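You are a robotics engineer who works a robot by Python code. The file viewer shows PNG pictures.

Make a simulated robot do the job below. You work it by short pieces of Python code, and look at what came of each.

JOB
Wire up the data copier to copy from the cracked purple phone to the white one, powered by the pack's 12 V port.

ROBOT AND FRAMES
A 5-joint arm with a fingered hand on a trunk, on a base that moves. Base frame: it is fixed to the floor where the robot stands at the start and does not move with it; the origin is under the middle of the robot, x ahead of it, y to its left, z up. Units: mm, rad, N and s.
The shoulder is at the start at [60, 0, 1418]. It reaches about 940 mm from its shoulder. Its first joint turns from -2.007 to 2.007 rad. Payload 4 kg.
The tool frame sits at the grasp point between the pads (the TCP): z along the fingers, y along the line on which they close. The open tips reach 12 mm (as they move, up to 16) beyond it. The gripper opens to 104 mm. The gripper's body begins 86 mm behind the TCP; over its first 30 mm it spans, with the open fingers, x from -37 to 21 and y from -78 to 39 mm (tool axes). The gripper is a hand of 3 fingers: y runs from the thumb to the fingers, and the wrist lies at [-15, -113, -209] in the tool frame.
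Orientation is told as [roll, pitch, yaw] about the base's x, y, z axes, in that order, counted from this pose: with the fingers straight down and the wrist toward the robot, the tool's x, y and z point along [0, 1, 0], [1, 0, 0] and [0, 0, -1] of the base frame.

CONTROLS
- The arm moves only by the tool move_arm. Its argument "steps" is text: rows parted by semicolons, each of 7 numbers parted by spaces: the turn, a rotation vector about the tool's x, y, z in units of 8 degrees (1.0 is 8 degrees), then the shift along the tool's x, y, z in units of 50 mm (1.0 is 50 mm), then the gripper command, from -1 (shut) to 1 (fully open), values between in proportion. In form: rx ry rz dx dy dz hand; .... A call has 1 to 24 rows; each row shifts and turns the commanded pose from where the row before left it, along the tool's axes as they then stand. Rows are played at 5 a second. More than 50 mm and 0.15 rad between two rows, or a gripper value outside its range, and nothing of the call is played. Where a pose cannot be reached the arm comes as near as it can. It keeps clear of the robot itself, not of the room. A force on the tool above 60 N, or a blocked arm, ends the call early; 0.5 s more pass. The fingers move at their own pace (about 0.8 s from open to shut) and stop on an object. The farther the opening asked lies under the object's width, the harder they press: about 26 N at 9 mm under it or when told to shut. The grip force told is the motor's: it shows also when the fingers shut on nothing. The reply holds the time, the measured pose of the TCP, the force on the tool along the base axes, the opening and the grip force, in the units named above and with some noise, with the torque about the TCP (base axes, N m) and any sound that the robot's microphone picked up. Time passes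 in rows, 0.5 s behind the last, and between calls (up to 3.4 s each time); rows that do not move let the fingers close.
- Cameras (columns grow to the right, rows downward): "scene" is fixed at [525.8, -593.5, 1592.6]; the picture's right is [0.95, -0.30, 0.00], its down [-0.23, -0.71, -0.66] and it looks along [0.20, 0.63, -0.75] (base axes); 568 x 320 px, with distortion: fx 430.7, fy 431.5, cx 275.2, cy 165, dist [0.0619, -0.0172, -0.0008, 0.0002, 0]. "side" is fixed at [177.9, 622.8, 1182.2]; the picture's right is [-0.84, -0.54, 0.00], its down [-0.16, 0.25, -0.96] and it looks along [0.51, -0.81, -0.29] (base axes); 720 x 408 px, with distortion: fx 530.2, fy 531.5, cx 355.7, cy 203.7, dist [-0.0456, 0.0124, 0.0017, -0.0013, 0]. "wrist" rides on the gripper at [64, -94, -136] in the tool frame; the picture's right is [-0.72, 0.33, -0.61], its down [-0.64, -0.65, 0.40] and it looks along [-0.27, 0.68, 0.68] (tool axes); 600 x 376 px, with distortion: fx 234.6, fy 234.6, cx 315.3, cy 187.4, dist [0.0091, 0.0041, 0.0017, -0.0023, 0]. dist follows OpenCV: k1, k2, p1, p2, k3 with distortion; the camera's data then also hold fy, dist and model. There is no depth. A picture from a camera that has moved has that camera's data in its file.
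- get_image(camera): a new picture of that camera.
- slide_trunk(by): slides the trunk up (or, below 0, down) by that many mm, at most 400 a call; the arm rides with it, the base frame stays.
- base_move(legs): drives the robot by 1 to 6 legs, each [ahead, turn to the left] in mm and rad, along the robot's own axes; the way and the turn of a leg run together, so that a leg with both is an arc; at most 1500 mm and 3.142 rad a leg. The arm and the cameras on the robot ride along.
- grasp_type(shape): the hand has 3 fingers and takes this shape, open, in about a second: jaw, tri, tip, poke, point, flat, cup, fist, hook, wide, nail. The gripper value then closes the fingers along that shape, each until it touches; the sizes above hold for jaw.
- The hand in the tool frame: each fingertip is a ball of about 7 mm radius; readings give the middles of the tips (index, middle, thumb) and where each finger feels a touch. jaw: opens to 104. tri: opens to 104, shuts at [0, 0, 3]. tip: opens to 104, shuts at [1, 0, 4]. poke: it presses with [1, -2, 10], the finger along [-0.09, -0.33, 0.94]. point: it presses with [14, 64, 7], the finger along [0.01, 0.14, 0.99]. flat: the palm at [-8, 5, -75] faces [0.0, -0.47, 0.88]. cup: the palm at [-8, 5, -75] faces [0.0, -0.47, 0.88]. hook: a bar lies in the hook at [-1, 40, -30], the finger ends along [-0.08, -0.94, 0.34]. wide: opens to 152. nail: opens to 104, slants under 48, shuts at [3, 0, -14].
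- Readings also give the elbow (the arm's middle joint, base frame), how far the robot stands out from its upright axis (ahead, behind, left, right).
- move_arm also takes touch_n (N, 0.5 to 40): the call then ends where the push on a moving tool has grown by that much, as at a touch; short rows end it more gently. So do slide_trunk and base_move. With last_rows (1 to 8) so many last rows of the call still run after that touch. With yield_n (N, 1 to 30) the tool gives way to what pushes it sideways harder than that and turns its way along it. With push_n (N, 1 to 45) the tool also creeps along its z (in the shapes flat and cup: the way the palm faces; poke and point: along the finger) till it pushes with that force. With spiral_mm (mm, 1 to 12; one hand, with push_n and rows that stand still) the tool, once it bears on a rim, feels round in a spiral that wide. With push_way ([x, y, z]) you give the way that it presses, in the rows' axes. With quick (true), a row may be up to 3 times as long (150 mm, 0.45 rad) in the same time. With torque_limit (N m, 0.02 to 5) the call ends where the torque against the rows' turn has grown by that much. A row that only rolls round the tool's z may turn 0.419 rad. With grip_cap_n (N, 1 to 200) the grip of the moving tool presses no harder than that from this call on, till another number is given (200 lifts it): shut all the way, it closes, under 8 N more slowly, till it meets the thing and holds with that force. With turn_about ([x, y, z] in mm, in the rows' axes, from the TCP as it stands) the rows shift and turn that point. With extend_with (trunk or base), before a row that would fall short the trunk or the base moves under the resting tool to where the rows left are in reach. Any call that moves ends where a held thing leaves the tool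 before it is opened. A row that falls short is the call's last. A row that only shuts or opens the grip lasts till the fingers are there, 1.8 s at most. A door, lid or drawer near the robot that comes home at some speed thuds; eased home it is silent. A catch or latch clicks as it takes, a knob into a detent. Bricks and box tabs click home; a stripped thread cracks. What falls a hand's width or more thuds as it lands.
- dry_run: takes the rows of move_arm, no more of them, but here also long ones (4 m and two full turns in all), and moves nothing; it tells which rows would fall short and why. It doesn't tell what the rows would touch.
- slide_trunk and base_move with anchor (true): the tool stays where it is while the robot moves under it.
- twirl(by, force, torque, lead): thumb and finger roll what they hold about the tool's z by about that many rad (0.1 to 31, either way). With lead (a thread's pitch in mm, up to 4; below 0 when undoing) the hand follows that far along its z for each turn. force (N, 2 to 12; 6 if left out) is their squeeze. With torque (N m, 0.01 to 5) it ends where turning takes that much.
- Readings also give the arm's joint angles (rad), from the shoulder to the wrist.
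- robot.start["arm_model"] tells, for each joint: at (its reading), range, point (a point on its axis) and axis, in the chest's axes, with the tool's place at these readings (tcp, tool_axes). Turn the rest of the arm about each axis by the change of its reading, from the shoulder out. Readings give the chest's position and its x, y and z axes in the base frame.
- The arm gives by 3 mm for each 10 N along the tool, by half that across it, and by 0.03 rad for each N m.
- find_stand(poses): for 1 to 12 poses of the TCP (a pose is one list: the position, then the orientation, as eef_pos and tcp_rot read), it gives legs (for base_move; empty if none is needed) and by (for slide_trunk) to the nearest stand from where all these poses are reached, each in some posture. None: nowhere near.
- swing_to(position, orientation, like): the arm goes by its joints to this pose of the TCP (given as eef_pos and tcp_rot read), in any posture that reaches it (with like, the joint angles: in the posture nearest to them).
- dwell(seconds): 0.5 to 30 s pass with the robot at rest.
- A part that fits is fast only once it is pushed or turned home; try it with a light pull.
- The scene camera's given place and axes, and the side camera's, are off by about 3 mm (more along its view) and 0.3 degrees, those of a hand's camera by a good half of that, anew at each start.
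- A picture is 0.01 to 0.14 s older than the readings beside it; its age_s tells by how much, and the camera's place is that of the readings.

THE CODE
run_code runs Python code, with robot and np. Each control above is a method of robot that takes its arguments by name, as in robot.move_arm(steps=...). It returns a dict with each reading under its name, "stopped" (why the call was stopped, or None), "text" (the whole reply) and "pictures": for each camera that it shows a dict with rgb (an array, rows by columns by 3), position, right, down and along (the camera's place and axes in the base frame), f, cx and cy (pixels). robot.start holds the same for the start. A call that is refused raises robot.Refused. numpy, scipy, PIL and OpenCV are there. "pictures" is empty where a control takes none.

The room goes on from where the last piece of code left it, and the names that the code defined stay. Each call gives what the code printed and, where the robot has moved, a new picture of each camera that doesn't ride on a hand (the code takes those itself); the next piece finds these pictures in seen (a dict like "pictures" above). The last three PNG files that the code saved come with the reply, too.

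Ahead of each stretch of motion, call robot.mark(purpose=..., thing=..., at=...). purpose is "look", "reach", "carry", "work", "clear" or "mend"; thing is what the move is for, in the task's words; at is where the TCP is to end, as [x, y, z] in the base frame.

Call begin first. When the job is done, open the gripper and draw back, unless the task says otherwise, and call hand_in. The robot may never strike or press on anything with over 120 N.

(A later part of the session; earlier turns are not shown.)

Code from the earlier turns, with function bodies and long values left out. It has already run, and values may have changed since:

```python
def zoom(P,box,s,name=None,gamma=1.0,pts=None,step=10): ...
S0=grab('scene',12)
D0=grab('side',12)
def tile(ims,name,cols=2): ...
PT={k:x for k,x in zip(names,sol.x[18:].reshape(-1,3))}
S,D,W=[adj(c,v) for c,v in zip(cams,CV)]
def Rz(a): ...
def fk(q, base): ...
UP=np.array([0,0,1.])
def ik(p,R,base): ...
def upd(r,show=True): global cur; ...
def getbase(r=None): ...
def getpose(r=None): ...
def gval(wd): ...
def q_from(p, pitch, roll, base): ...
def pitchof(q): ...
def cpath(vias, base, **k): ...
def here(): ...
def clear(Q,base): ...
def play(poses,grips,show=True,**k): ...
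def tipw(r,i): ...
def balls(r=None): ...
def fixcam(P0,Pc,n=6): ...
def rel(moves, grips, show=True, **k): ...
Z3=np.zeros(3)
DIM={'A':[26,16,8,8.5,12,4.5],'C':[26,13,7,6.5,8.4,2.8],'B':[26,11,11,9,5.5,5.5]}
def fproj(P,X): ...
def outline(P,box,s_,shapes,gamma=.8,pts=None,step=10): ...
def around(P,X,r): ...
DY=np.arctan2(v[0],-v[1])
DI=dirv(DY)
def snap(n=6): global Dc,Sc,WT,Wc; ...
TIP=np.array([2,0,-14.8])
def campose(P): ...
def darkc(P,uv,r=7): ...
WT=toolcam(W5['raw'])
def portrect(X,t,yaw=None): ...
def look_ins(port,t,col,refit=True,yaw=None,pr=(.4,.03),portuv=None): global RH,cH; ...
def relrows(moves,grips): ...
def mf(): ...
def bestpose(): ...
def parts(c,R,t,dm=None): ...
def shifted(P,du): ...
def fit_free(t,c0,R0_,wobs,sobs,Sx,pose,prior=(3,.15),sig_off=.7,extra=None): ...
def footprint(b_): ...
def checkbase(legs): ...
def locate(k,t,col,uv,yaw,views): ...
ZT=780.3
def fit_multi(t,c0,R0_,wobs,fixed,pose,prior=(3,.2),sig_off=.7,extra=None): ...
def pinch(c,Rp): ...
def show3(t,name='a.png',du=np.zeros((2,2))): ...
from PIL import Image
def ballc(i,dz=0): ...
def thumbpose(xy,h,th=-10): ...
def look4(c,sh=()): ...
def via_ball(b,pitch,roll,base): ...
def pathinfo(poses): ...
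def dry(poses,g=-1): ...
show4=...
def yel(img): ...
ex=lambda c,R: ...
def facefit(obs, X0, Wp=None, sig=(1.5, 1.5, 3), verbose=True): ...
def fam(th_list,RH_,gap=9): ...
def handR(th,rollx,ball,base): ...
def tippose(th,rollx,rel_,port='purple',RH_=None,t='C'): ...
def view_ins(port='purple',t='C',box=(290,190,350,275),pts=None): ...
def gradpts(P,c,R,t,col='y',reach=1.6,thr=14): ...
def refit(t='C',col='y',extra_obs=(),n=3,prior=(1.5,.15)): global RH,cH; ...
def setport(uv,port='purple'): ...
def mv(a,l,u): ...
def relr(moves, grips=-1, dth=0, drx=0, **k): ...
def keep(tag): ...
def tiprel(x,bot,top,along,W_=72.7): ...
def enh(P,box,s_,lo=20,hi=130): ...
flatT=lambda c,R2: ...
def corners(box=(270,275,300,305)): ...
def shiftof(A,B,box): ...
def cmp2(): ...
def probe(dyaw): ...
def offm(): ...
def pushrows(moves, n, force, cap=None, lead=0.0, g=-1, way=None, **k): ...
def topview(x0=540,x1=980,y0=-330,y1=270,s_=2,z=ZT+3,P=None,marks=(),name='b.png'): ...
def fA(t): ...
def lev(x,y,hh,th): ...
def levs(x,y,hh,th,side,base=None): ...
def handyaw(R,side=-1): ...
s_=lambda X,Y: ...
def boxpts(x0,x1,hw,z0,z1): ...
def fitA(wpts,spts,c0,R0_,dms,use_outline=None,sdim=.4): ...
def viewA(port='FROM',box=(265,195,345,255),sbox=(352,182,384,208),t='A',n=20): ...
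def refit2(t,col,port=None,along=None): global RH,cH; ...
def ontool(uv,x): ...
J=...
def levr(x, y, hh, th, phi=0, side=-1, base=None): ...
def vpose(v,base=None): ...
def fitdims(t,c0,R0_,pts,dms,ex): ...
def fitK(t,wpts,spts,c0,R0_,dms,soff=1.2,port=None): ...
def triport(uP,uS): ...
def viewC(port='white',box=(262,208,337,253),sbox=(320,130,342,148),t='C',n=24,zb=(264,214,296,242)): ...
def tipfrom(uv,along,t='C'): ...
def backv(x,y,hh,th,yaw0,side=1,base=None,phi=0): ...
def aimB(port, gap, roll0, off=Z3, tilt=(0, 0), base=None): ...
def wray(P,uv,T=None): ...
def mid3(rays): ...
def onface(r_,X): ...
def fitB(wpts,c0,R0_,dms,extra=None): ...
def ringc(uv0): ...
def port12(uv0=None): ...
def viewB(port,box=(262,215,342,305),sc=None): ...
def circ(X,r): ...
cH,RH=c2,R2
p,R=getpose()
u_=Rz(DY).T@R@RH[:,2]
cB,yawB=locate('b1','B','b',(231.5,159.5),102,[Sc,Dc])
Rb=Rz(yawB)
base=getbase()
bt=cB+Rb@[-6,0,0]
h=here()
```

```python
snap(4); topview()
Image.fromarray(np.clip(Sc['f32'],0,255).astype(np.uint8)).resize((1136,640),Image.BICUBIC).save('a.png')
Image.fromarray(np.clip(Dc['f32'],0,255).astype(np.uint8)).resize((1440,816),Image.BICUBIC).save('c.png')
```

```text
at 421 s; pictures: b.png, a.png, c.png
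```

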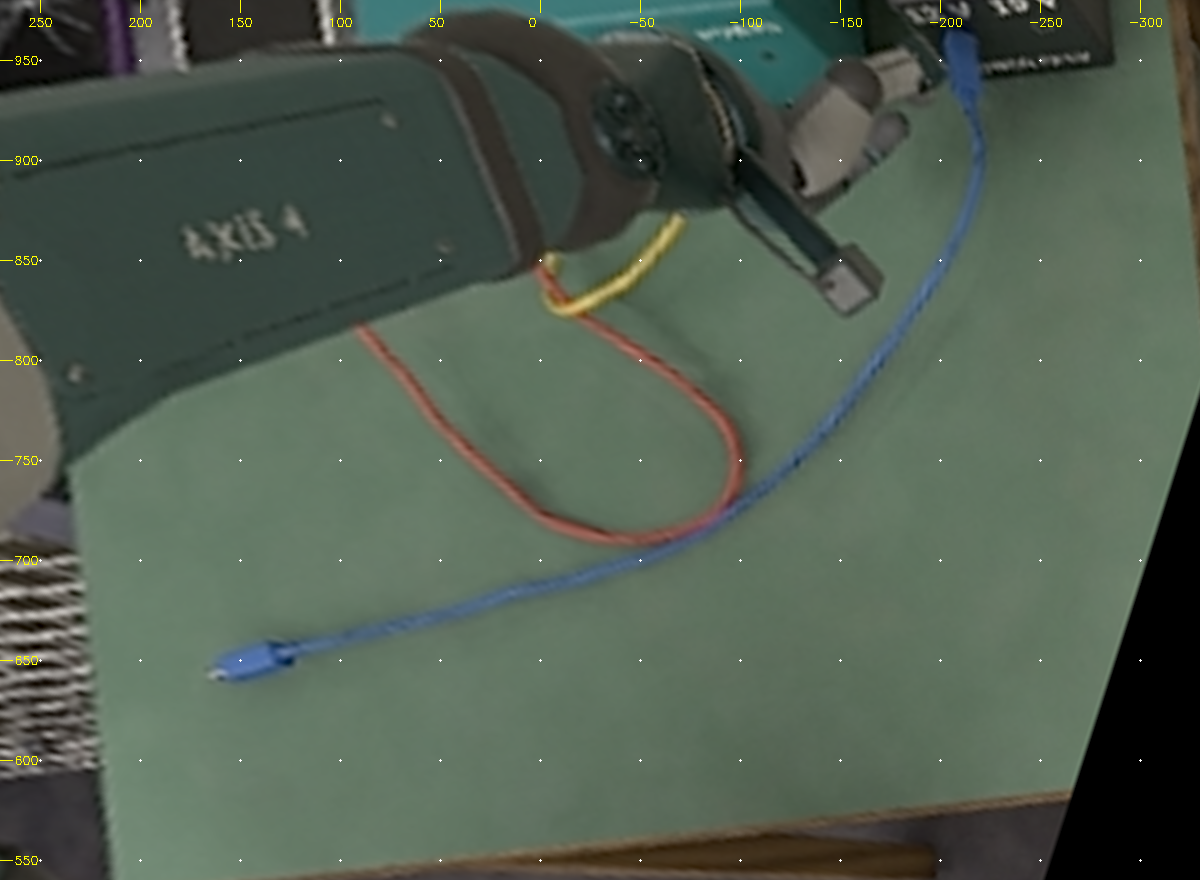

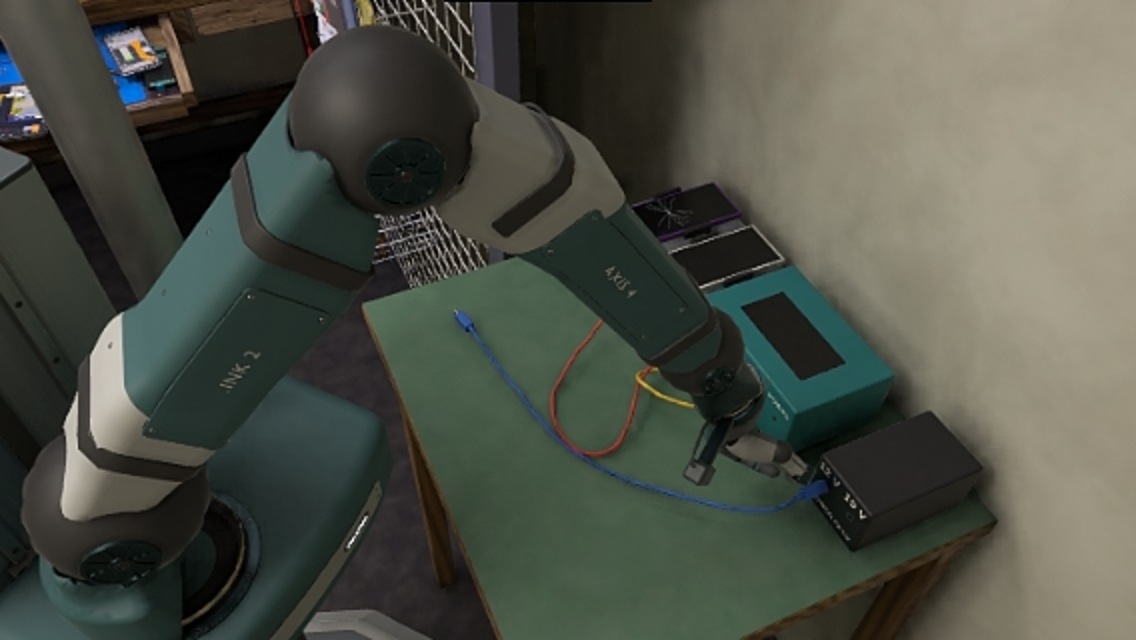

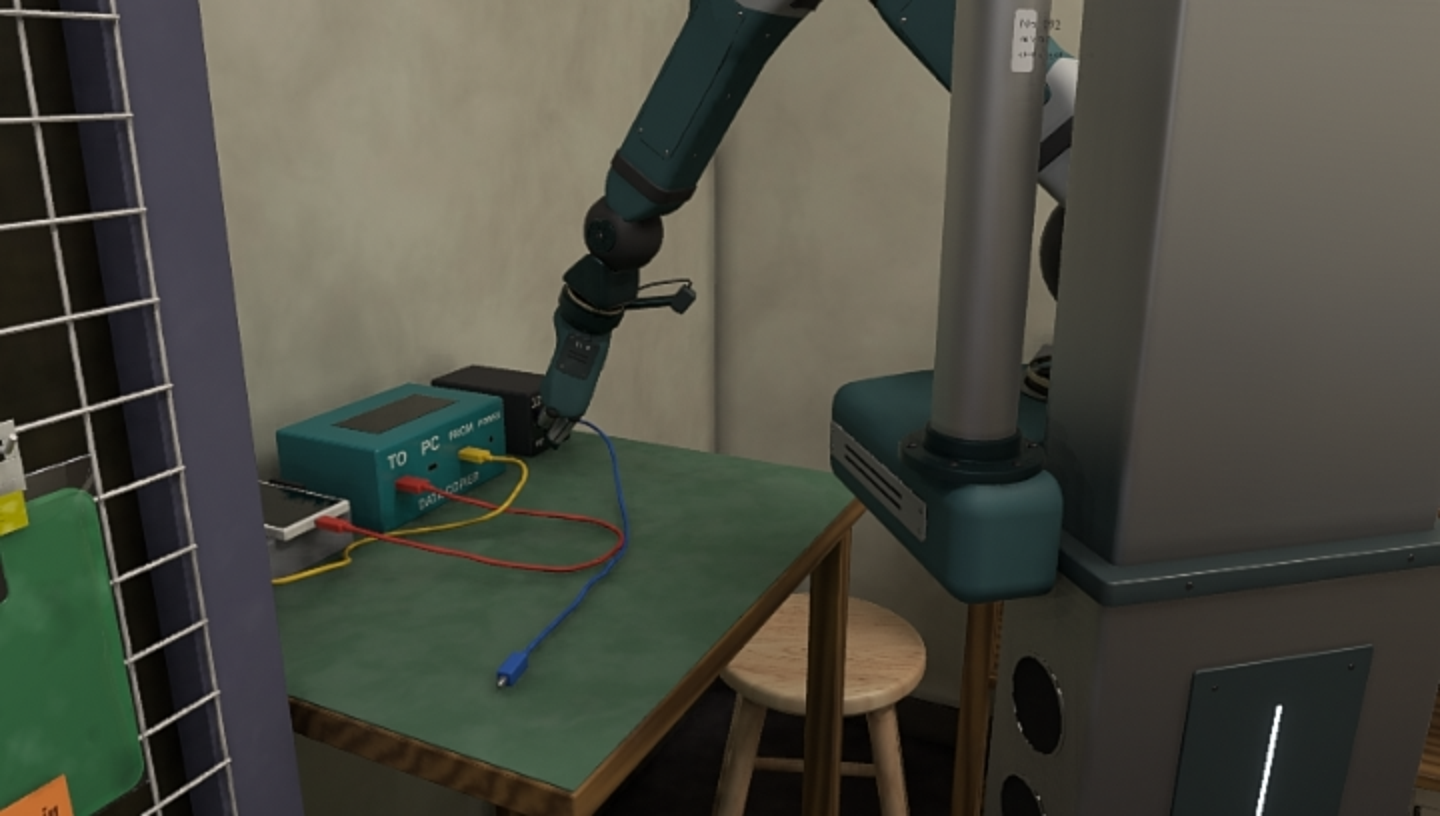

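```python
snap(16); cB,yawB=locate('b1','B','b',(231.5,159.5),105,[Sc,Dc]); Rb=Rz(yawB)
base=getbase(); bt=cB+Rb@[-6,0,0]; h=here(); print(h,base)
cH_b2,RH_b2=cH.copy(),RH.copy()
for th in(20,25,30,33,36,40):
    v1=levr(bt[0],bt[1],8.4,th,1); q_=q_from(*v1,base); p_,R_,js=fk(q_,base)
    cH=R_.T@(cB-p_); RH=R_.T@Rb
    pa_,Ra_,rl=aimB('POWER',0,48); qa,_=ik(pa_,Ra_,base)
    print(th,q_.round(2),'handyaw',round(handyaw(R_),1),'roll',round(rl,1),qa.round(2) if qa is not None else None)
    print('    ',{k:(Rz(DY).T@(pa_+Ra_@J[k]-PT['POWER'])).round().tolist() for k in J},'cam',(Rz(DY).T@(pa_+Ra_@[64,-94,-136]-PT['POWER'])).round())
cH,RH=cH_b2,RH_b2
```

```text
fit [ 1.87 -0.38  0.13] [ 0.   -0.05  3.72] sd [0.27 0.41 0.14] [0.17 0.17 1.24] rms 0.96
fit [-0.2   0.48 -0.04] [0.01 0.01 1.86] sd [0.3  0.43 0.14] [0.17 0.17 1.22] rms 0.98
fit [-0.01  0.01  0.01] [0.   0.01 0.16] sd [0.3  0.43 0.14] [0.17 0.17 1.18] rms 0.96
b1 [649.84 137.52 785.93] 110.73502002136482 [17, 29]
(array([ 907.4, -220.4,  841.4]), np.float64(-1.075922524346832), np.float64(-2.118434473247521)) (295.9, -155.3, np.float64(-0.7753574882418501), 1063.0)
20 [-1.52  0.65  2.38 -0.62  0.53] handyaw 108.9 roll 39.3 [-0.83  0.69  1.81  0.38  1.75]
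     {'mPIP': [-47.0, -30.0, -9.0], 'mDIP': [-46.0, -9.0, 12.0], 'mtip': [-52.0, -15.0, 28.0], 'iDIP': [-26.0, -17.0, -12.0], 'iPIP': [-31.0, -41.0, -12.0], 'tIP': [-29.0, 28.0, 27.0]} cam [ -9. -12. 166.]
25 [-1.52  0.67  2.4  -0.7   0.65] handyaw 103.9 roll 41.5 [-0.84  0.69  1.83  0.36  1.88]
     {'mPIP': [-50.0, -27.0, -11.0], 'mDIP': [-47.0, -7.0, 11.0], 'mtip': [-53.0, -13.0, 27.0], 'iDIP': [-28.0, -17.0, -12.0], 'iPIP': [-36.0, -41.0, -13.0], 'tIP': [-26.0, 27.0, 28.0]} cam [-13. -20. 166.]
30 [-1.52  0.7   2.41 -0.79  0.75] handyaw 99.5 roll 44.2 [-0.84  0.68  1.84  0.34  2.01]
     {'mPIP': [-52.0, -24.0, -12.0], 'mDIP': [-47.0, -5.0, 11.0], 'mtip': [-55.0, -11.0, 26.0], 'iDIP': [-29.0, -17.0, -13.0], 'iPIP': [-40.0, -39.0, -15.0], 'tIP': [-23.0, 25.0, 29.0]} cam [-17. -27. 165.]
33 [-1.52  0.71  2.42 -0.85  0.81] handyaw 97.2 roll 45.9 [-0.84  0.68  1.85  0.33  2.08]
     {'mPIP': [-54.0, -23.0, -12.0], 'mDIP': [-48.0, -4.0, 10.0], 'mtip': [-56.0, -10.0, 26.0], 'iDIP': [-30.0, -16.0, -13.0], 'iPIP': [-42.0, -38.0, -15.0], 'tIP': [-22.0, 24.0, 29.0]} cam [-20. -31. 165.]
36 [-1.52  0.74  2.43 -0.91  0.87] handyaw 95.0 roll 47.8 [-0.85  0.68  1.86  0.31  2.15]
     {'mPIP': [-55.0, -21.0, -13.0], 'mDIP': [-48.0, -3.0, 10.0], 'mtip': [-56.0, -9.0, 25.0], 'iDIP': [-31.0, -16.0, -14.0], 'iPIP': [-44.0, -37.0, -16.0], 'tIP': [-20.0, 23.0, 30.0]} cam [-23. -34. 164.]
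40 [-1.52  0.77  2.44 -0.99  0.93] handyaw 92.5 roll 50.4 [-0.85  0.68  1.87  0.29  2.23]
     {'mPIP': [-56.0, -18.0, -14.0], 'mDIP': [-48.0, -2.0, 10.0], 'mtip': [-57.0, -7.0, 25.0], 'iDIP': [-32.0, -16.0, -14.0], 'iPIP': [-47.0, -35.0, -17.0], 'tIP': [-19.0, 22.0, 30.0]} cam [-28. -39. 163.]
at 421 s; pictures: a.png
```

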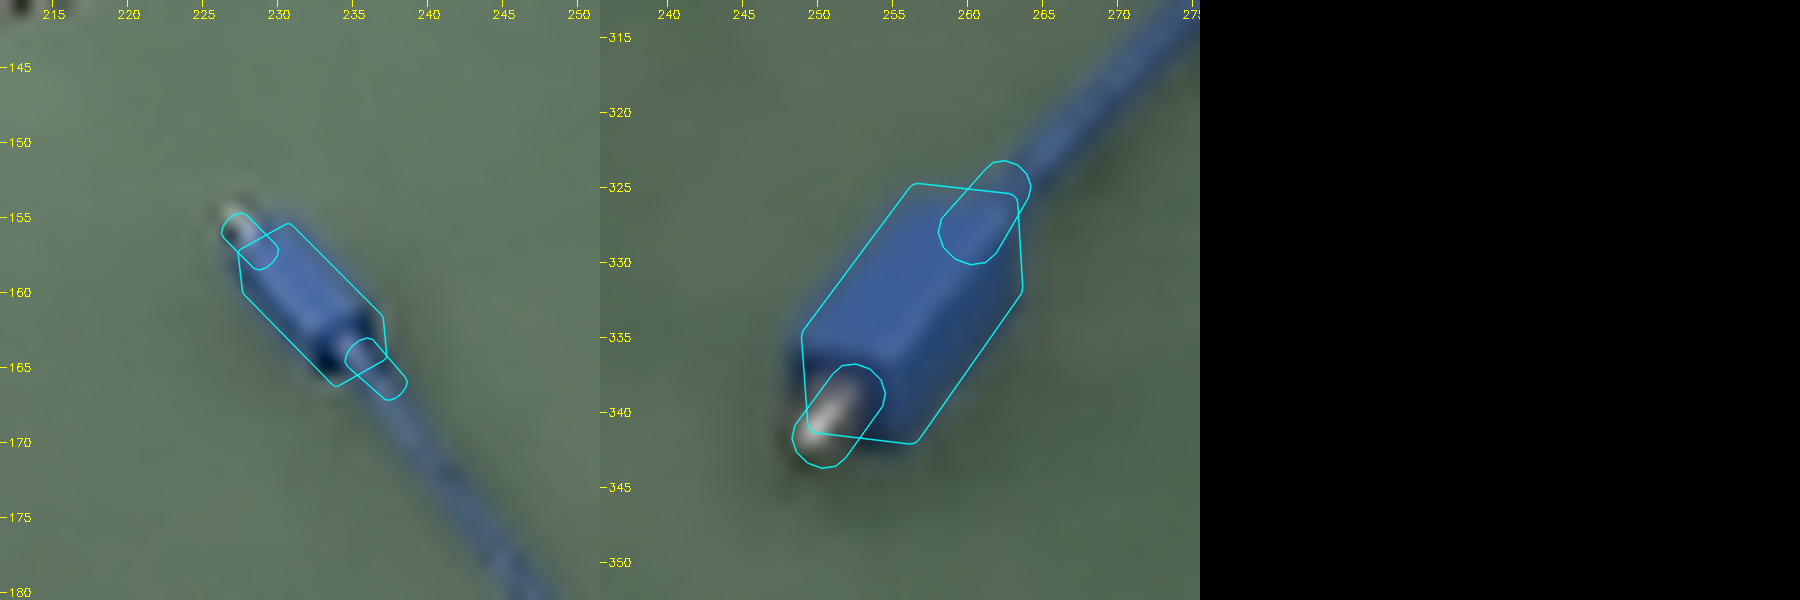

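```python
yawB=np.radians(108.5); Rb=Rz(yawB); cB=cB+Rb@[1.0,0,0]; bt=cB+Rb@[-6,0,0]
for th in(25,30,33,36,40):
    v1=levr(bt[0],bt[1],8.4,th,1); q_=q_from(*v1,base); p_,R_,js=fk(q_,base); Rw=Rz(np.radians(handyaw(R_)))
    cH=R_.T@(bt+Rw@[6,0,0]-p_); RH=R_.T@Rw
    pa_,Ra_,rl=aimB('POWER',-9,48); qa,_=ik(pa_,Ra_,base)
    print(th,'handyaw',round(handyaw(R_),1),'roll',round(rl,1),qa.round(2) if qa is not None else None,'cam grasp',(p_+R_@[64,-94,-136]).round(),'post',clear(q_[None],base)[0])
    print('    ',{k:(Rz(DY).T@(pa_+Ra_@J[k]-PT['POWER'])).round().tolist() for k in J},'cam',(Rz(DY).T@(pa_+Ra_@[64,-94,-136]-PT['POWER'])).round())
    print('    body',[(Rz(DY).T@(pa_+Ra_@np.array(x)-PT['POWER'])).round().tolist() for x in ([21,-78,-86],[21,39,-86],[24,-52,-40])])
cH,RH=cH_b2,RH_b2
v1=levr(bt[0],bt[1],8.7+14,33,1)
poses,Q=cpath([h,via_ball([800,-130,ZT+110],-1.15,-1.0,base),via_ball([690,60,ZT+70],-.9,.4,base),v1],base,vmax=40,wmax=.148); print(len(poses),clear(Q,base))
for p,R in [getpose()]+poses: print((p+R@TIP).round(),'cam',(p+R@[64,-94,-136]).round(),'iPIP',(p+R@J['iPIP']).round(),'tIP',(p+R@J['tIP']).round())
```

```text
25 handyaw 104.0 roll 39.6 [-0.83  0.69  1.85  0.26  1.79] cam grasp [557. 114. 923.] post 118
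     {'mPIP': [-38.0, -29.0, -11.0], 'mDIP': [-38.0, -8.0, 10.0], 'mtip': [-45.0, -14.0, 26.0], 'iDIP': [-16.0, -17.0, -12.0], 'iPIP': [-22.0, -41.0, -12.0], 'tIP': [-22.0, 28.0, 27.0]} cam [-15. -13. 167.]
    body [[-33.0, 14.0, 108.0], [-33.0, -78.0, 34.0], [-11.0, 19.0, 60.0]]
30 handyaw 99.6 roll 40.7 [-0.83  0.68  1.9   0.15  1.85] cam grasp [558. 110. 923.] post 117
     {'mPIP': [-38.0, -28.0, -13.0], 'mDIP': [-39.0, -7.0, 9.0], 'mtip': [-47.0, -14.0, 24.0], 'iDIP': [-16.0, -17.0, -12.0], 'iPIP': [-23.0, -41.0, -13.0], 'tIP': [-22.0, 27.0, 27.0]} cam [-27. -16. 167.]
    body [[-39.0, 13.0, 107.0], [-39.0, -77.0, 32.0], [-14.0, 17.0, 61.0]]
33 handyaw 97.3 roll 41.5 [-0.84  0.68  1.93  0.08  1.89] cam grasp [558. 107. 922.] post 116
     {'mPIP': [-38.0, -27.0, -14.0], 'mDIP': [-39.0, -7.0, 8.0], 'mtip': [-49.0, -13.0, 22.0], 'iDIP': [-16.0, -17.0, -12.0], 'iPIP': [-24.0, -41.0, -14.0], 'tIP': [-22.0, 27.0, 28.0]} cam [-34. -18. 166.]
    body [[-43.0, 12.0, 106.0], [-43.0, -77.0, 30.0], [-15.0, 16.0, 61.0]]
36 handyaw 95.2 roll 42.5 [-0.84  0.68  1.96  0.02  1.93] cam grasp [557. 103. 922.] post 115
     {'mPIP': [-39.0, -26.0, -15.0], 'mDIP': [-40.0, -6.0, 7.0], 'mtip': [-50.0, -12.0, 21.0], 'iDIP': [-16.0, -17.0, -12.0], 'iPIP': [-25.0, -40.0, -15.0], 'tIP': [-22.0, 27.0, 28.0]} cam [-41. -21. 165.]
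    body [[-47.0, 11.0, 105.0], [-47.0, -77.0, 28.0], [-17.0, 15.0, 61.0]]
40 handyaw 92.6 roll 43.9 [-0.84  0.68  1.99 -0.07  1.98] cam grasp [557.  98. 920.] post 114
     {'mPIP': [-39.0, -25.0, -17.0], 'mDIP': [-40.0, -5.0, 6.0], 'mtip': [-51.0, -11.0, 19.0], 'iDIP': [-16.0, -17.0, -12.0], 'iPIP': [-25.0, -40.0, -16.0], 'tIP': [-22.0, 26.0, 29.0]} cam [-50. -23. 163.]
    body [[-51.0, 10.0, 104.0], [-51.0, -76.0, 24.0], [-19.0, 13.0, 62.0]]
18 (116, 'lim', array([0.44, 0.62, 0.11, 1.19, 0.98]))
[ 896. -214.  849.] cam [ 779. -251.  959.] iPIP [ 880. -183.  826.] tIP [ 899. -239.  878.]
[ 887. -209.  854.] cam [ 769. -242.  965.] iPIP [ 874. -175.  833.] tIP [ 889. -235.  882.]
[ 873. -199.  863.] cam [ 753. -225.  974.] iPIP [ 864. -162.  844.] tIP [ 872. -227.  889.]
[ 859. -188.  871.] cam [ 738. -207.  983.] iPIP [ 854. -149.  855.] tIP [ 855. -218.  895.]
[ 845. -176.  878.] cam [ 724. -187.  991.] iPIP [ 844. -136.  864.] tIP [ 837. -207.  900.]
[ 831. -163.  884.] cam [ 711. -167.  998.] iPIP [ 835. -122.  873.] tIP [ 820. -194.  904.]
[ 817. -149.  888.] cam [ 699. -145. 1004.] iPIP [ 826. -109.  880.] tIP [ 802. -179.  906.]
[ 803. -134.  890.] cam [ 687. -123. 1008.] iPIP [817. -94. 885.] tIP [ 785. -163.  907.]
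[ 789. -116.  890.] cam [ 676. -100. 1010.] iPIP [809. -79. 887.] tIP [ 767. -145.  905.]
[776. -96. 889.] cam [ 666.  -75. 1011.] iPIP [799. -62. 889.] tIP [ 750. -123.  902.]
[762. -74. 886.] cam [ 654.  -49. 1009.] iPIP [789. -42. 888.] tIP [733. -98. 897.]
[748. -49. 881.] cam [ 642.  -23. 1007.] iPIP [779. -21. 887.] tIP [717. -70. 890.]
[733. -22. 875.] cam [ 630.    2. 1002.] iPIP [767.   1. 883.] tIP [700. -41. 882.]
[719.   6. 868.] cam [618.  26. 997.] iPIP [755.  25. 878.] tIP [684. -10. 872.]
[704.  35. 859.] cam [605.  49. 991.] iPIP [741.  49. 871.] tIP [668.  21. 862.]
[688.  64. 849.] cam [591.  69. 983.] iPIP [727.  74. 862.] tIP [651.  53. 851.]
[672.  93. 832.] cam [577.  87. 968.] iPIP [711.  99. 846.] tIP [634.  84. 833.]
[657. 121. 812.] cam [563. 101. 946.] iPIP [697. 124. 826.] tIP [619. 114. 812.]
[651. 133. 803.] cam [558. 107. 937.] iPIP [691. 134. 817.] tIP [613. 126. 803.]
at 421 s; pictures: none, as the robot has not moved
```

```python
print(PT)
if dry(poses+[(poses[-1][0]-[0,0,15],poses[-1][1])],g=gval(27)):
    robot.mark(purpose='reach',thing='blue power lead, second barrel plug',at=(poses[-1][0]-[0,0,14]).round().tolist())
    play(poses+[poses[-1]],gval(27))
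    snap(12); cB0=cB.copy(); cB,yawB=locate('b1','B','b',fproj(Sc,(cB0+[0,0,5.5])[None])[0],108,[Wc]); Rb=Rz(yawB)
    print(balls(),Rb.T@(tipw(cur,2)-cB),Rb.T@(tipw(cur,0)-cB)); look4(cB,parts(cB,Rb,'B'))
```

```text
{'TO': array([914.92,  -1.47, 824.8 ]), 'PC': array([920.04, -47.14, 824.82]), 'FROM': array([924.58, -93.01, 825.1 ]), 'POWER': array([ 930.26, -138.36,  824.8 ]), '12V': array([ 940.66, -229.27,  826.37]), '19V': array([ 945.17, -268.48,  824.39]), 'white': array([901.68,  99.27, 826.04]), 'copTL': array([914.64,  21.99, 862.75]), 'copTR': array([ 935.91, -162.74,  863.3 ]), 'copBL': array([913.33,  22.89, 782.1 ]), 'copBR': array([ 936.12, -163.2 ,  780.88]), 'copTRback': array([1059.5 , -147.74,  863.49]), 'copTLback': array([1038.16,   36.97,  863.69]), 'packTL': array([ 941.23, -209.76,  852.91]), 'packTR': array([ 950.79, -287.29,  852.6 ]), 'packBL': array([ 940.06, -209.65,  781.76]), 'packBR': array([ 949.98, -286.53,  780.78]), 'whiteL': array([901.62, 134.32, 829.37]), 'whiteR': array([908.06,  62.56, 830.79]), 'b1': array([647.94, 186.87, 791.45]), 'b2': array([639.83,  97.9 , 791.34]), 'rA': array([651.38, -45.  , 788.28]), 'rC': array([ 628.7 , -131.98,  786.37]), 'yA': array([ 695.06, -192.09,  788.6 ]), 'yC': array([ 777.3 , -231.77,  786.23]), 'tabFL': array([531.59, 216.25, 778.84]), 'purple': array([890.48, 197.68, 826.75]), 'purple0': array([893.62, 197.04, 824.96])}
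dry ok
t 425.3 stop: None pos [649.5, 138.4, 790.2] F [0.7, 0.0, -0.1] T [0.01, -0.02, 0.0] open 27.0 grip 0.2 tips [[1.9, 21.0, -13.6], [-8.7, -3.6, -46.3], [1.5, -22.3, -14.8]] q [-1.52  0.66  2.44 -0.81  0.81] chest [295.6, -155.4, 1063.0]
   joints allow a turn about the tool's z of : [0.0, 0.0]
   stops so far : 1
   err [-1.35 -0.74  0.7 ] [-0.21  0.29 -0.03]
fit [-0.35  2.18  0.04] [ 0.01 -0.    0.83] sd [0.13 0.1  0.15] [0.17 0.17 0.7 ] rms 0.54
fit [-0.01  0.19 -0.04] [-0.   -0.    0.35] sd [0.13 0.11 0.15] [0.17 0.17 0.63] rms 0.55
fit [-0.02 -0.05  0.01] [ 0.    0.   -0.34] sd [0.13 0.12 0.15] [0.17 0.17 0.67] rms 0.56
b1 [649.15 140.85 785.84] 108.84742844193357 [51]
[649.5  132.08 803.04] [-4.55 23.82 17.34] [-12.27 -18.8   17.07]
at 425 s; pictures: scene, side, a.png
```

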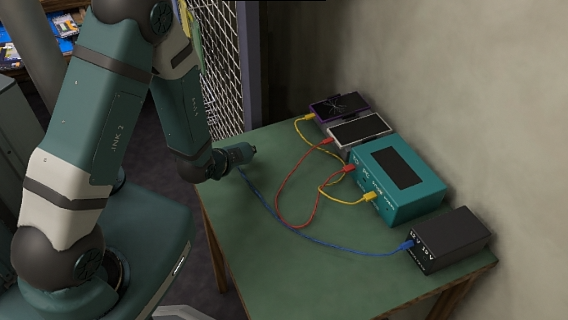

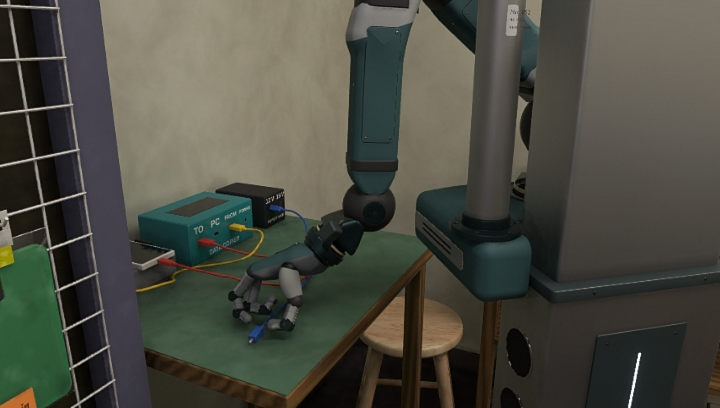

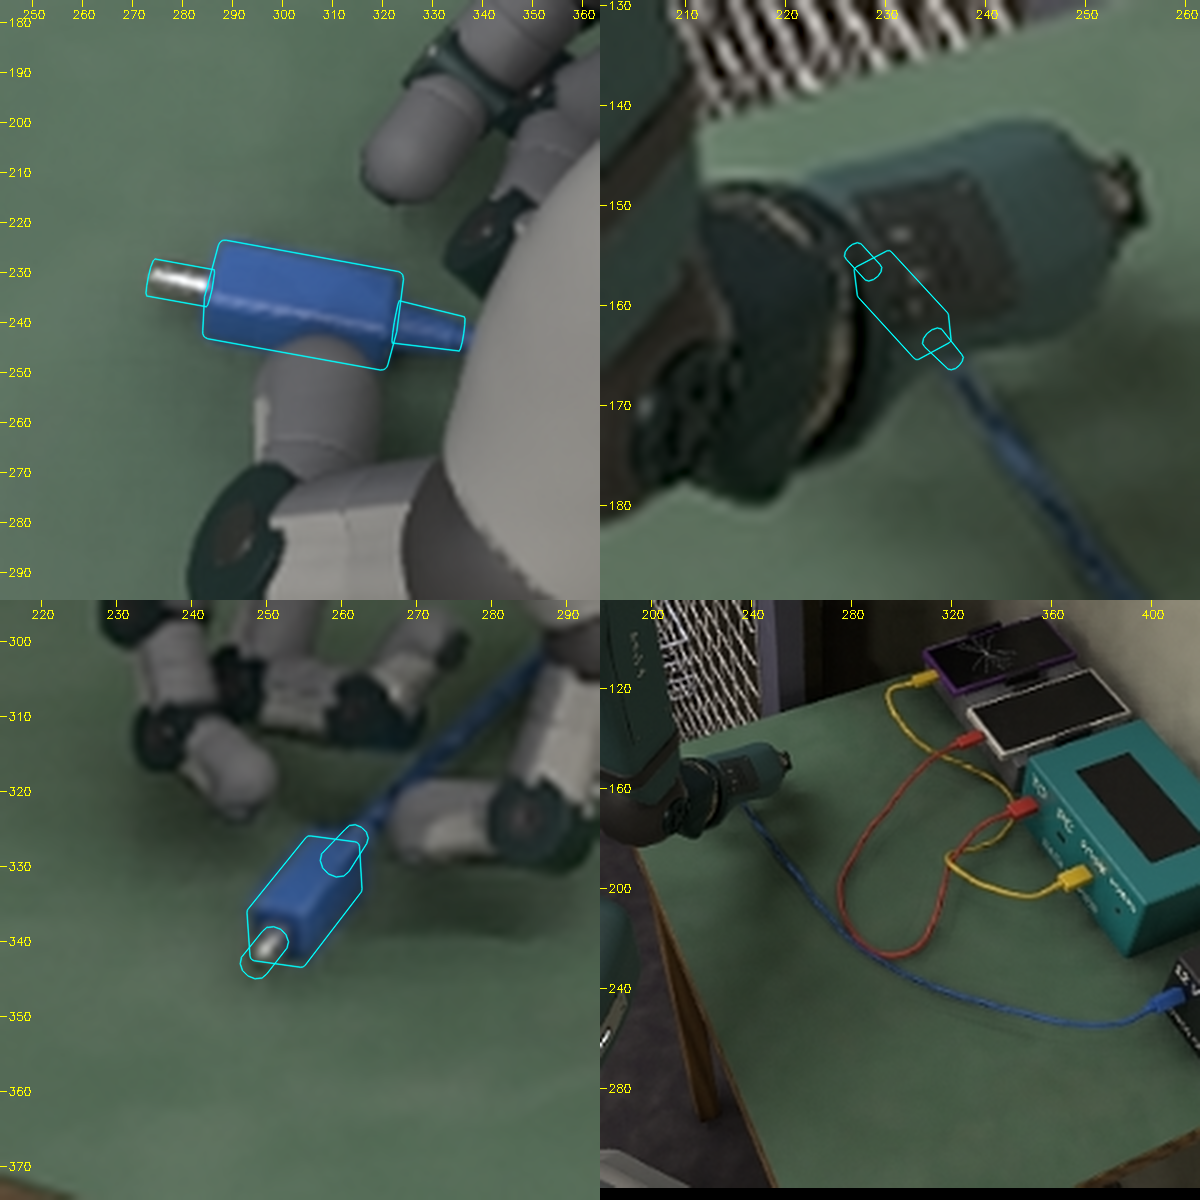

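```python
ScP=fixcam(S0,S,30); DcP=fixcam(D0,D,30)
tile([outline(ScP,around(ScP,PT['POWER'],12),25,[circ(PT['POWER'],4)],gamma=.6,step=2),zoom(ScP,around(ScP,PT['POWER'],12),25,gamma=.6,step=2),outline(DcP,around(DcP,PT['POWER'],12),25,[circ(PT['POWER'],4)],gamma=.6,step=2),zoom(DcP,around(DcP,PT['POWER'],12),25,gamma=.6,step=2)],'b.png',2)
e_=Rb.T@(balls()-cB); print(e_)
dxy=Rb@[-6.0-e_[0],.3-e_[1],0]; dz_=balls()[2]-(ZT+8.4)-1.5
rel([dxy*.7+[0,0,-dz_*.6],dxy*.3+[0,0,-dz_*.4]],gval(27),show=False)
rel([Z3]*4,gval(27),push_n=2.5,push_way=-UP)
print([tipw(cur,i).round(1) for i in range(3)],Rb.T@(balls()-cB))
if balls()[2]<ZT+9.6:
    rel([Z3]*8,-1,push_n=2.5,push_way=-UP,grip_cap_n=8)
    snap(12); print([tipw(cur,i).round(1) for i in range(3)])
    p,R=getpose(); ft=np.array(cur['fingertips']); mid=(ft[0]+ft[2])/2
    Rw=Rz(np.radians(handyaw(R))); cw=p+R@mid+Rw@[6,0,-2.]; cH=R.T@(cw-p); RH=R.T@Rw
    show4('B')
```

```text
[-8.41  2.51 17.2 ]
t 427.1 stop: None pos [651.0, 141.1, 775.3] F [-0.4, -0.5, 3.4] T [0.01, 0.06, 0.0] open 27.4 grip 0.1 tips [[1.9, 21.0, -13.6], [-8.7, -3.6, -46.3], [1.5, -22.3, -14.8]] q [-1.52  0.71  2.42 -0.83  0.81] chest [295.5, -155.5, 1063.1]
   mean force : [-0.35, -0.45, 1.04]
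   touch : [None, None, [-1.9, -23.9, -7.7]]
   joints allow a turn about the tool's z of : [0.0, 0.0]
   stops so far : 1
[array([672.5, 138.1, 788. ]), array([651.3, 108.4, 809.4]), array([629.6, 131.5, 788.3])] [-6.38  0.18  2.29]
t 430.6 stop: None pos [651.4, 140.7, 775.1] F [0.0, 0.7, 3.2] T [-0.03, 0.03, 0.03] open 5.2 grip 8.0 tips [[4.1, 7.3, -12.9], [-8.1, -2.3, -57.7], [2.4, -15.6, -13.8]] q [-1.52  0.71  2.42 -0.83  0.81] chest [295.4, -155.5, 1063.1]
   mean force : [-0.49, 0.0, 2.5]
   touch : [[0.6, 3.1, -8.8], None, [1.8, -9.8, -10.9]]
   joints allow a turn about the tool's z of : [0.0, 0.0]
   stops so far : 1
[array([658.9, 138.1, 788.2]), array([653.5, 102.5, 819.1]), array([636.5, 133.2, 787.8])]
at 431 s; pictures: scene, side, b.png, a.png
```

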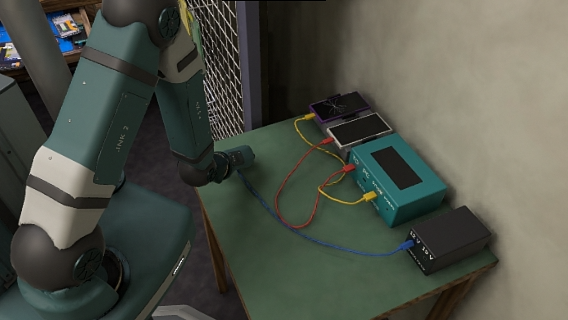

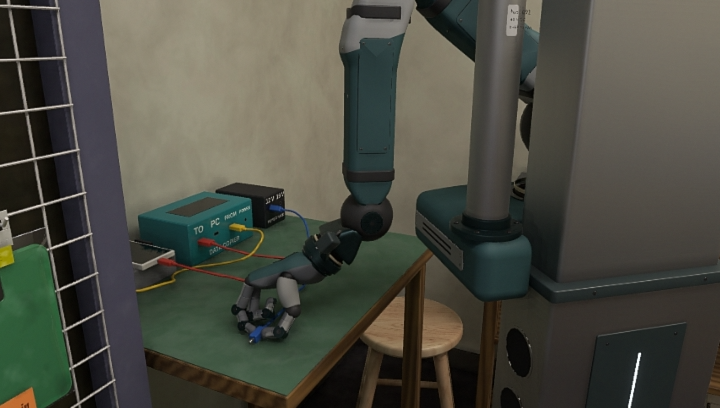

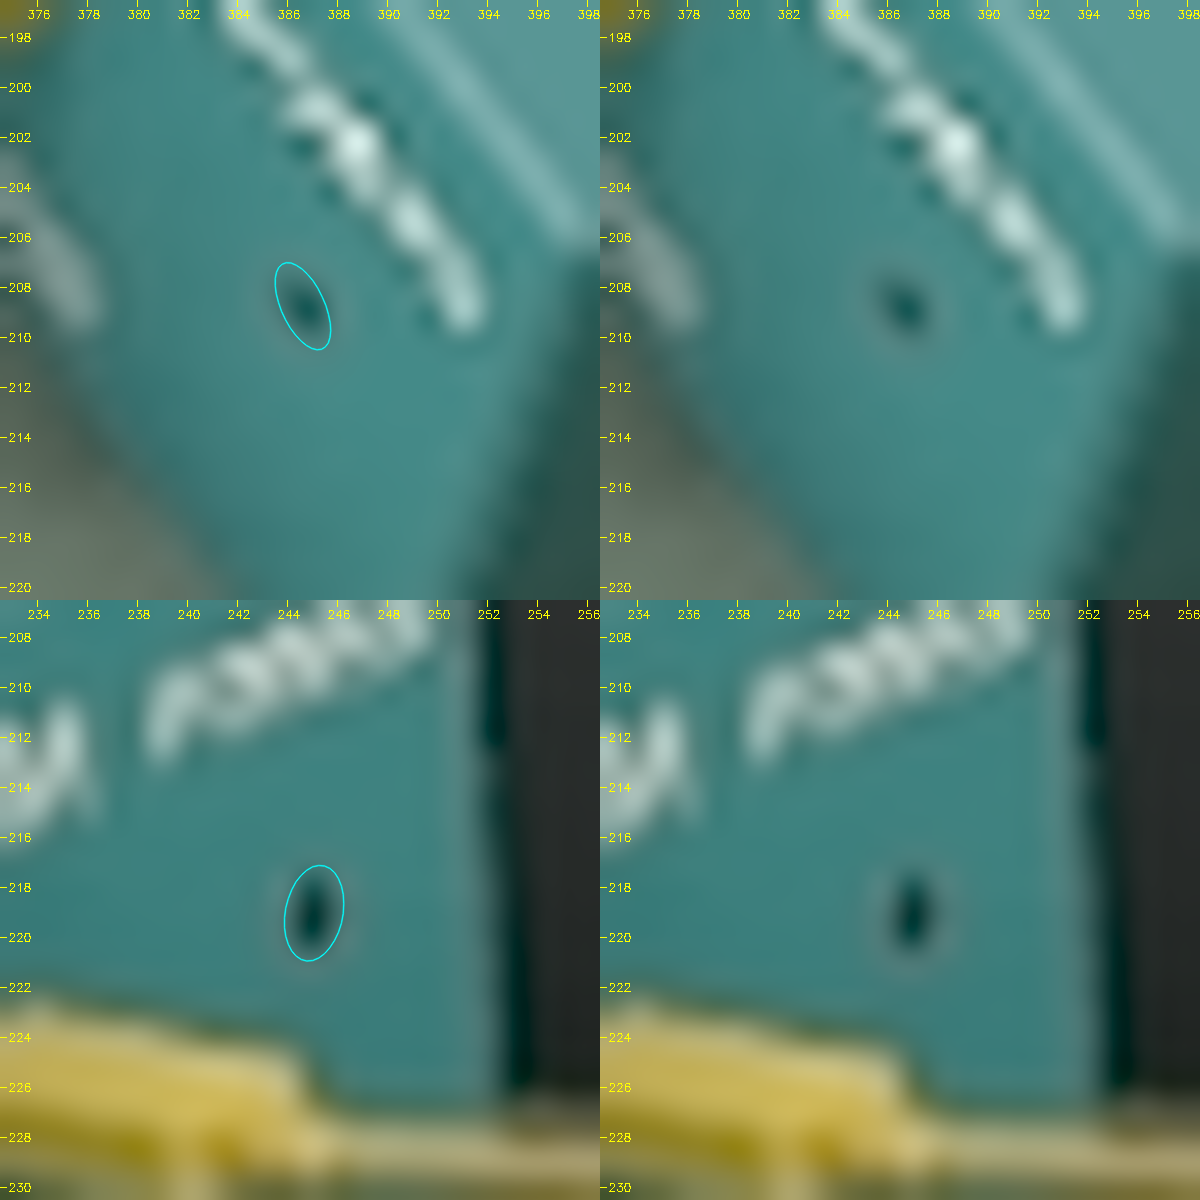

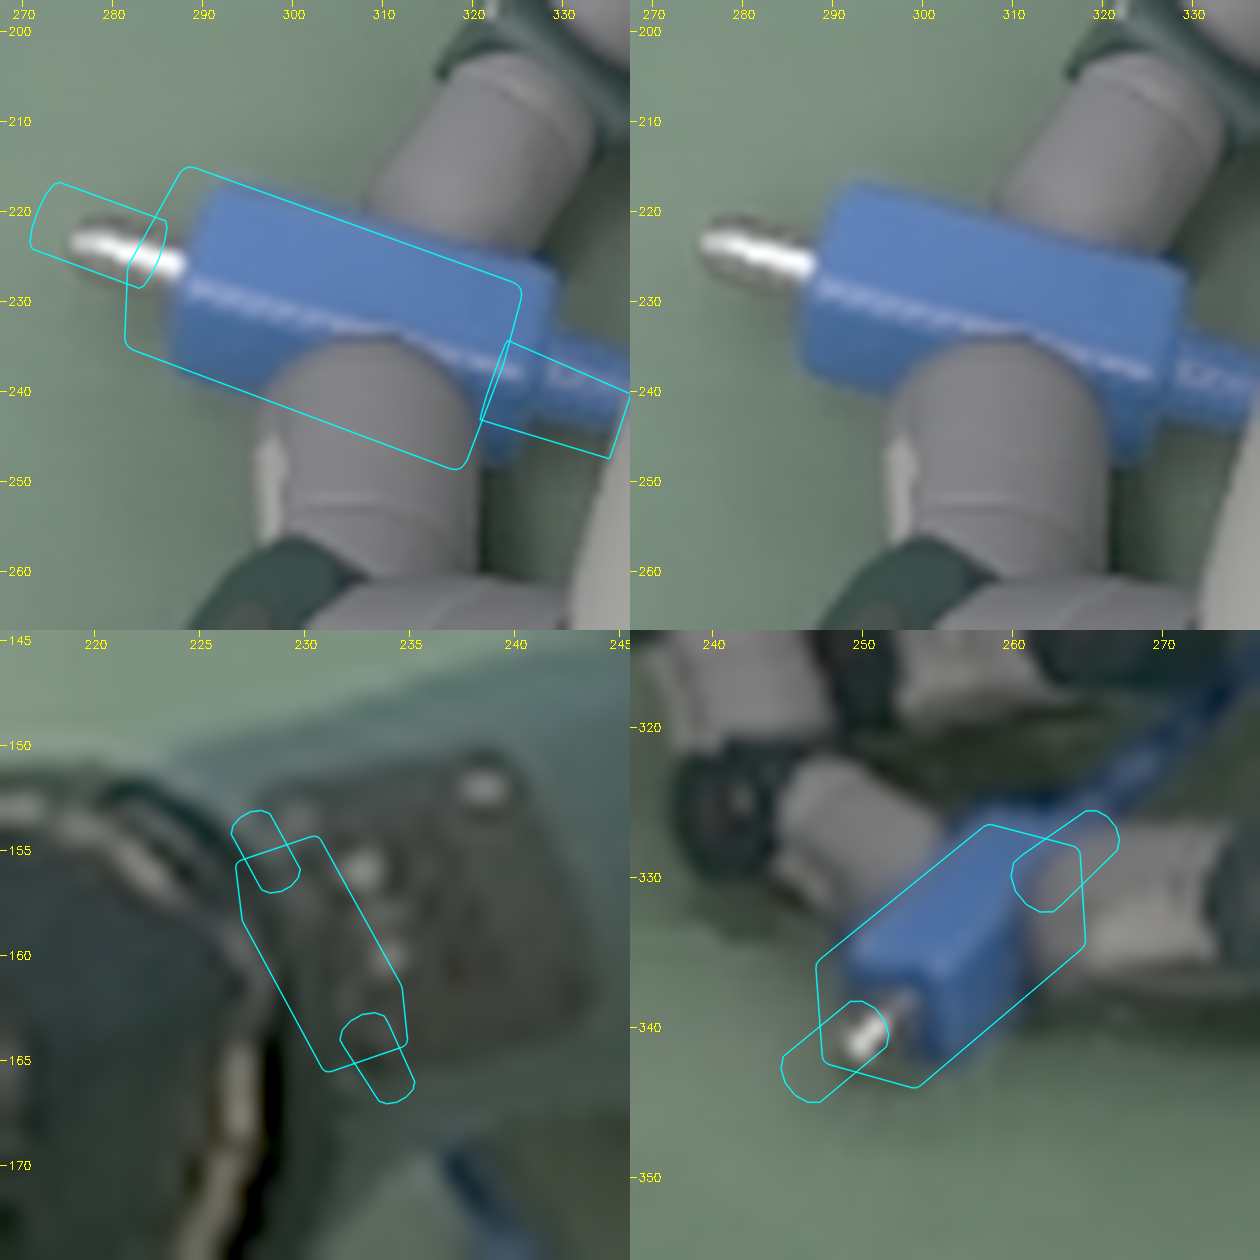

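```python
wp={'bTR':(291.4,216.6),'bTL':(288.4,228.2),'bBL':(286.4,237.9),'rTR':(329.8,225.7),'rTL':(327,238.6),'rBL':(324.4,248.8),'tip':(275.3,223.6)}
p,R=getpose()
c1,R1,dm1=fitB(wp,cH+RH@[-3,0,0],RH@Rz(np.radians(5)),DIM['B'],extra=lambda K:[((p+R@K('s0'))[2]-ZT-5.6)/.7,((p+R@K('tip'))[2]-ZT-5.6)/.7])
cH,RH=c1,R1; show4('B')
base=getbase()
pa_,Ra_,rl=aimB('POWER',-9,44); qa,_=ik(pa_,Ra_,base); print(rl,qa)
print('    ',{k:(Rz(DY).T@(pa_+Ra_@J[k]-PT['POWER'])).round().tolist() for k in J},'cam',(Rz(DY).T@(pa_+Ra_@[64,-94,-136]-PT['POWER'])).round())
print('    body',[(Rz(DY).T@(pa_+Ra_@np.array(x)-PT['POWER'])).round().tolist() for x in ([21,-78,-86],[21,39,-86],[24,-52,-40],[-28,39,-86])])
pa_,Ra_,rl=aimB('POWER',20,44); qa,_=ik(pa_,Ra_,base); print(rl,qa,pitchof(qa),pa_+Ra_@TIP)
b0=p+R@TIP; h=here(); print(h)
vias=[h,via_ball([b0[0]+3,b0[1]-6,ZT+30],h[1]-.03,h[2]+.03,base),via_ball([695,70,ZT+90],-.95,1.15,base),via_ball([760,-50,ZT+115],-1.1,1.6,base),via_ball([825,-135,ZT+85],pitchof(qa)-.02,qa[4]-.05,base),(pa_,pitchof(qa),qa[4])]
poses,Q=cpath(vias,base,vmax=22,wmax=.12); print(len(poses),clear(Q,base)); pathinfo(poses); ok=dry(poses)
```

```text
ypr(port) [98.1 -0.9  5. ] sd [0.2 0.3 0.4] [1.9 1.1 0.9] dims [27.4 11.2 11.2  9.   5.5  5.5] pinch [-2.6  1.   1.5] rms 0.82
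48.521857192197544 [-0.84  0.7   1.86  0.24  1.98]
     {'mPIP': [-41.0, -27.0, -16.0], 'mDIP': [-38.0, -7.0, 7.0], 'mtip': [-46.0, -13.0, 22.0], 'iDIP': [-18.0, -19.0, -15.0], 'iPIP': [-27.0, -41.0, -17.0], 'tIP': [-16.0, 24.0, 26.0]} cam [-19. -26. 163.]
    body [[-31.0, 7.0, 106.0], [-45.0, -78.0, 27.0], [-7.0, 11.0, 58.0], [-86.0, -57.0, 11.0]]
48.46323503015428 [-0.83  0.64  1.97  0.18  1.97] -1.2181842168830346 [ 883.01 -147.41  824.39]
(array([651.4, 140.7, 775.1]), np.float64(-0.7247478732331838), np.float64(0.8094868473053075))
22 (116, 'lim', array([0.44, 0.58, 0.11, 1.23, 1.03]))
[653. 131. 801.] [104.  -1.   6.] low 12 cam 157
[658. 123. 820.] [101.  -1.   9.] low 29 cam 180
[666. 112. 837.] [96. -2. 12.] low 43 cam 202
[675.  99. 851.] [91. -3. 16.] low 54 cam 221
[685.  85. 862.] [85. -3. 20.] low 63 cam 236
[695.  70. 870.] [79. -4. 23.] low 68 cam 247
[705.  53. 877.] [73. -4. 26.] low 73 cam 256
[715.  34. 882.] [67. -5. 28.] low 76 cam 263
[724.  16. 887.] [61. -5. 31.] low 79 cam 269
[734.  -3. 891.] [55. -5. 33.] low 82 cam 274
[743. -22. 894.] [48. -5. 35.] low 83 cam 277
[754. -40. 895.] [42. -5. 37.] low 83 cam 279
[765. -58. 895.] [36. -4. 40.] low 81 cam 280
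[775. -76. 892.] [30. -3. 42.] low 77 cam 277
[786. -94. 888.] [24. -2. 44.] low 72 cam 272
[ 797. -110.  882.] [19. -0. 45.] low 64 cam 266
[ 810. -125.  874.] [14.  1. 47.] low 56 cam 258
[ 825. -135.  865.] [11.  1. 48.] low 47 cam 249
[ 843. -141.  854.] [ 9.  1. 48.] low 36 cam 238
[ 859. -145.  842.] [ 7.  1. 48.] low 23 cam 226
[ 876. -147.  829.] [ 7.  0. 48.] low 11 cam 213
[ 883. -147.  824.] [ 6. -0. 48.] low 6 cam 208
dry ok
at 431 s; pictures: scene, side, a.png
```

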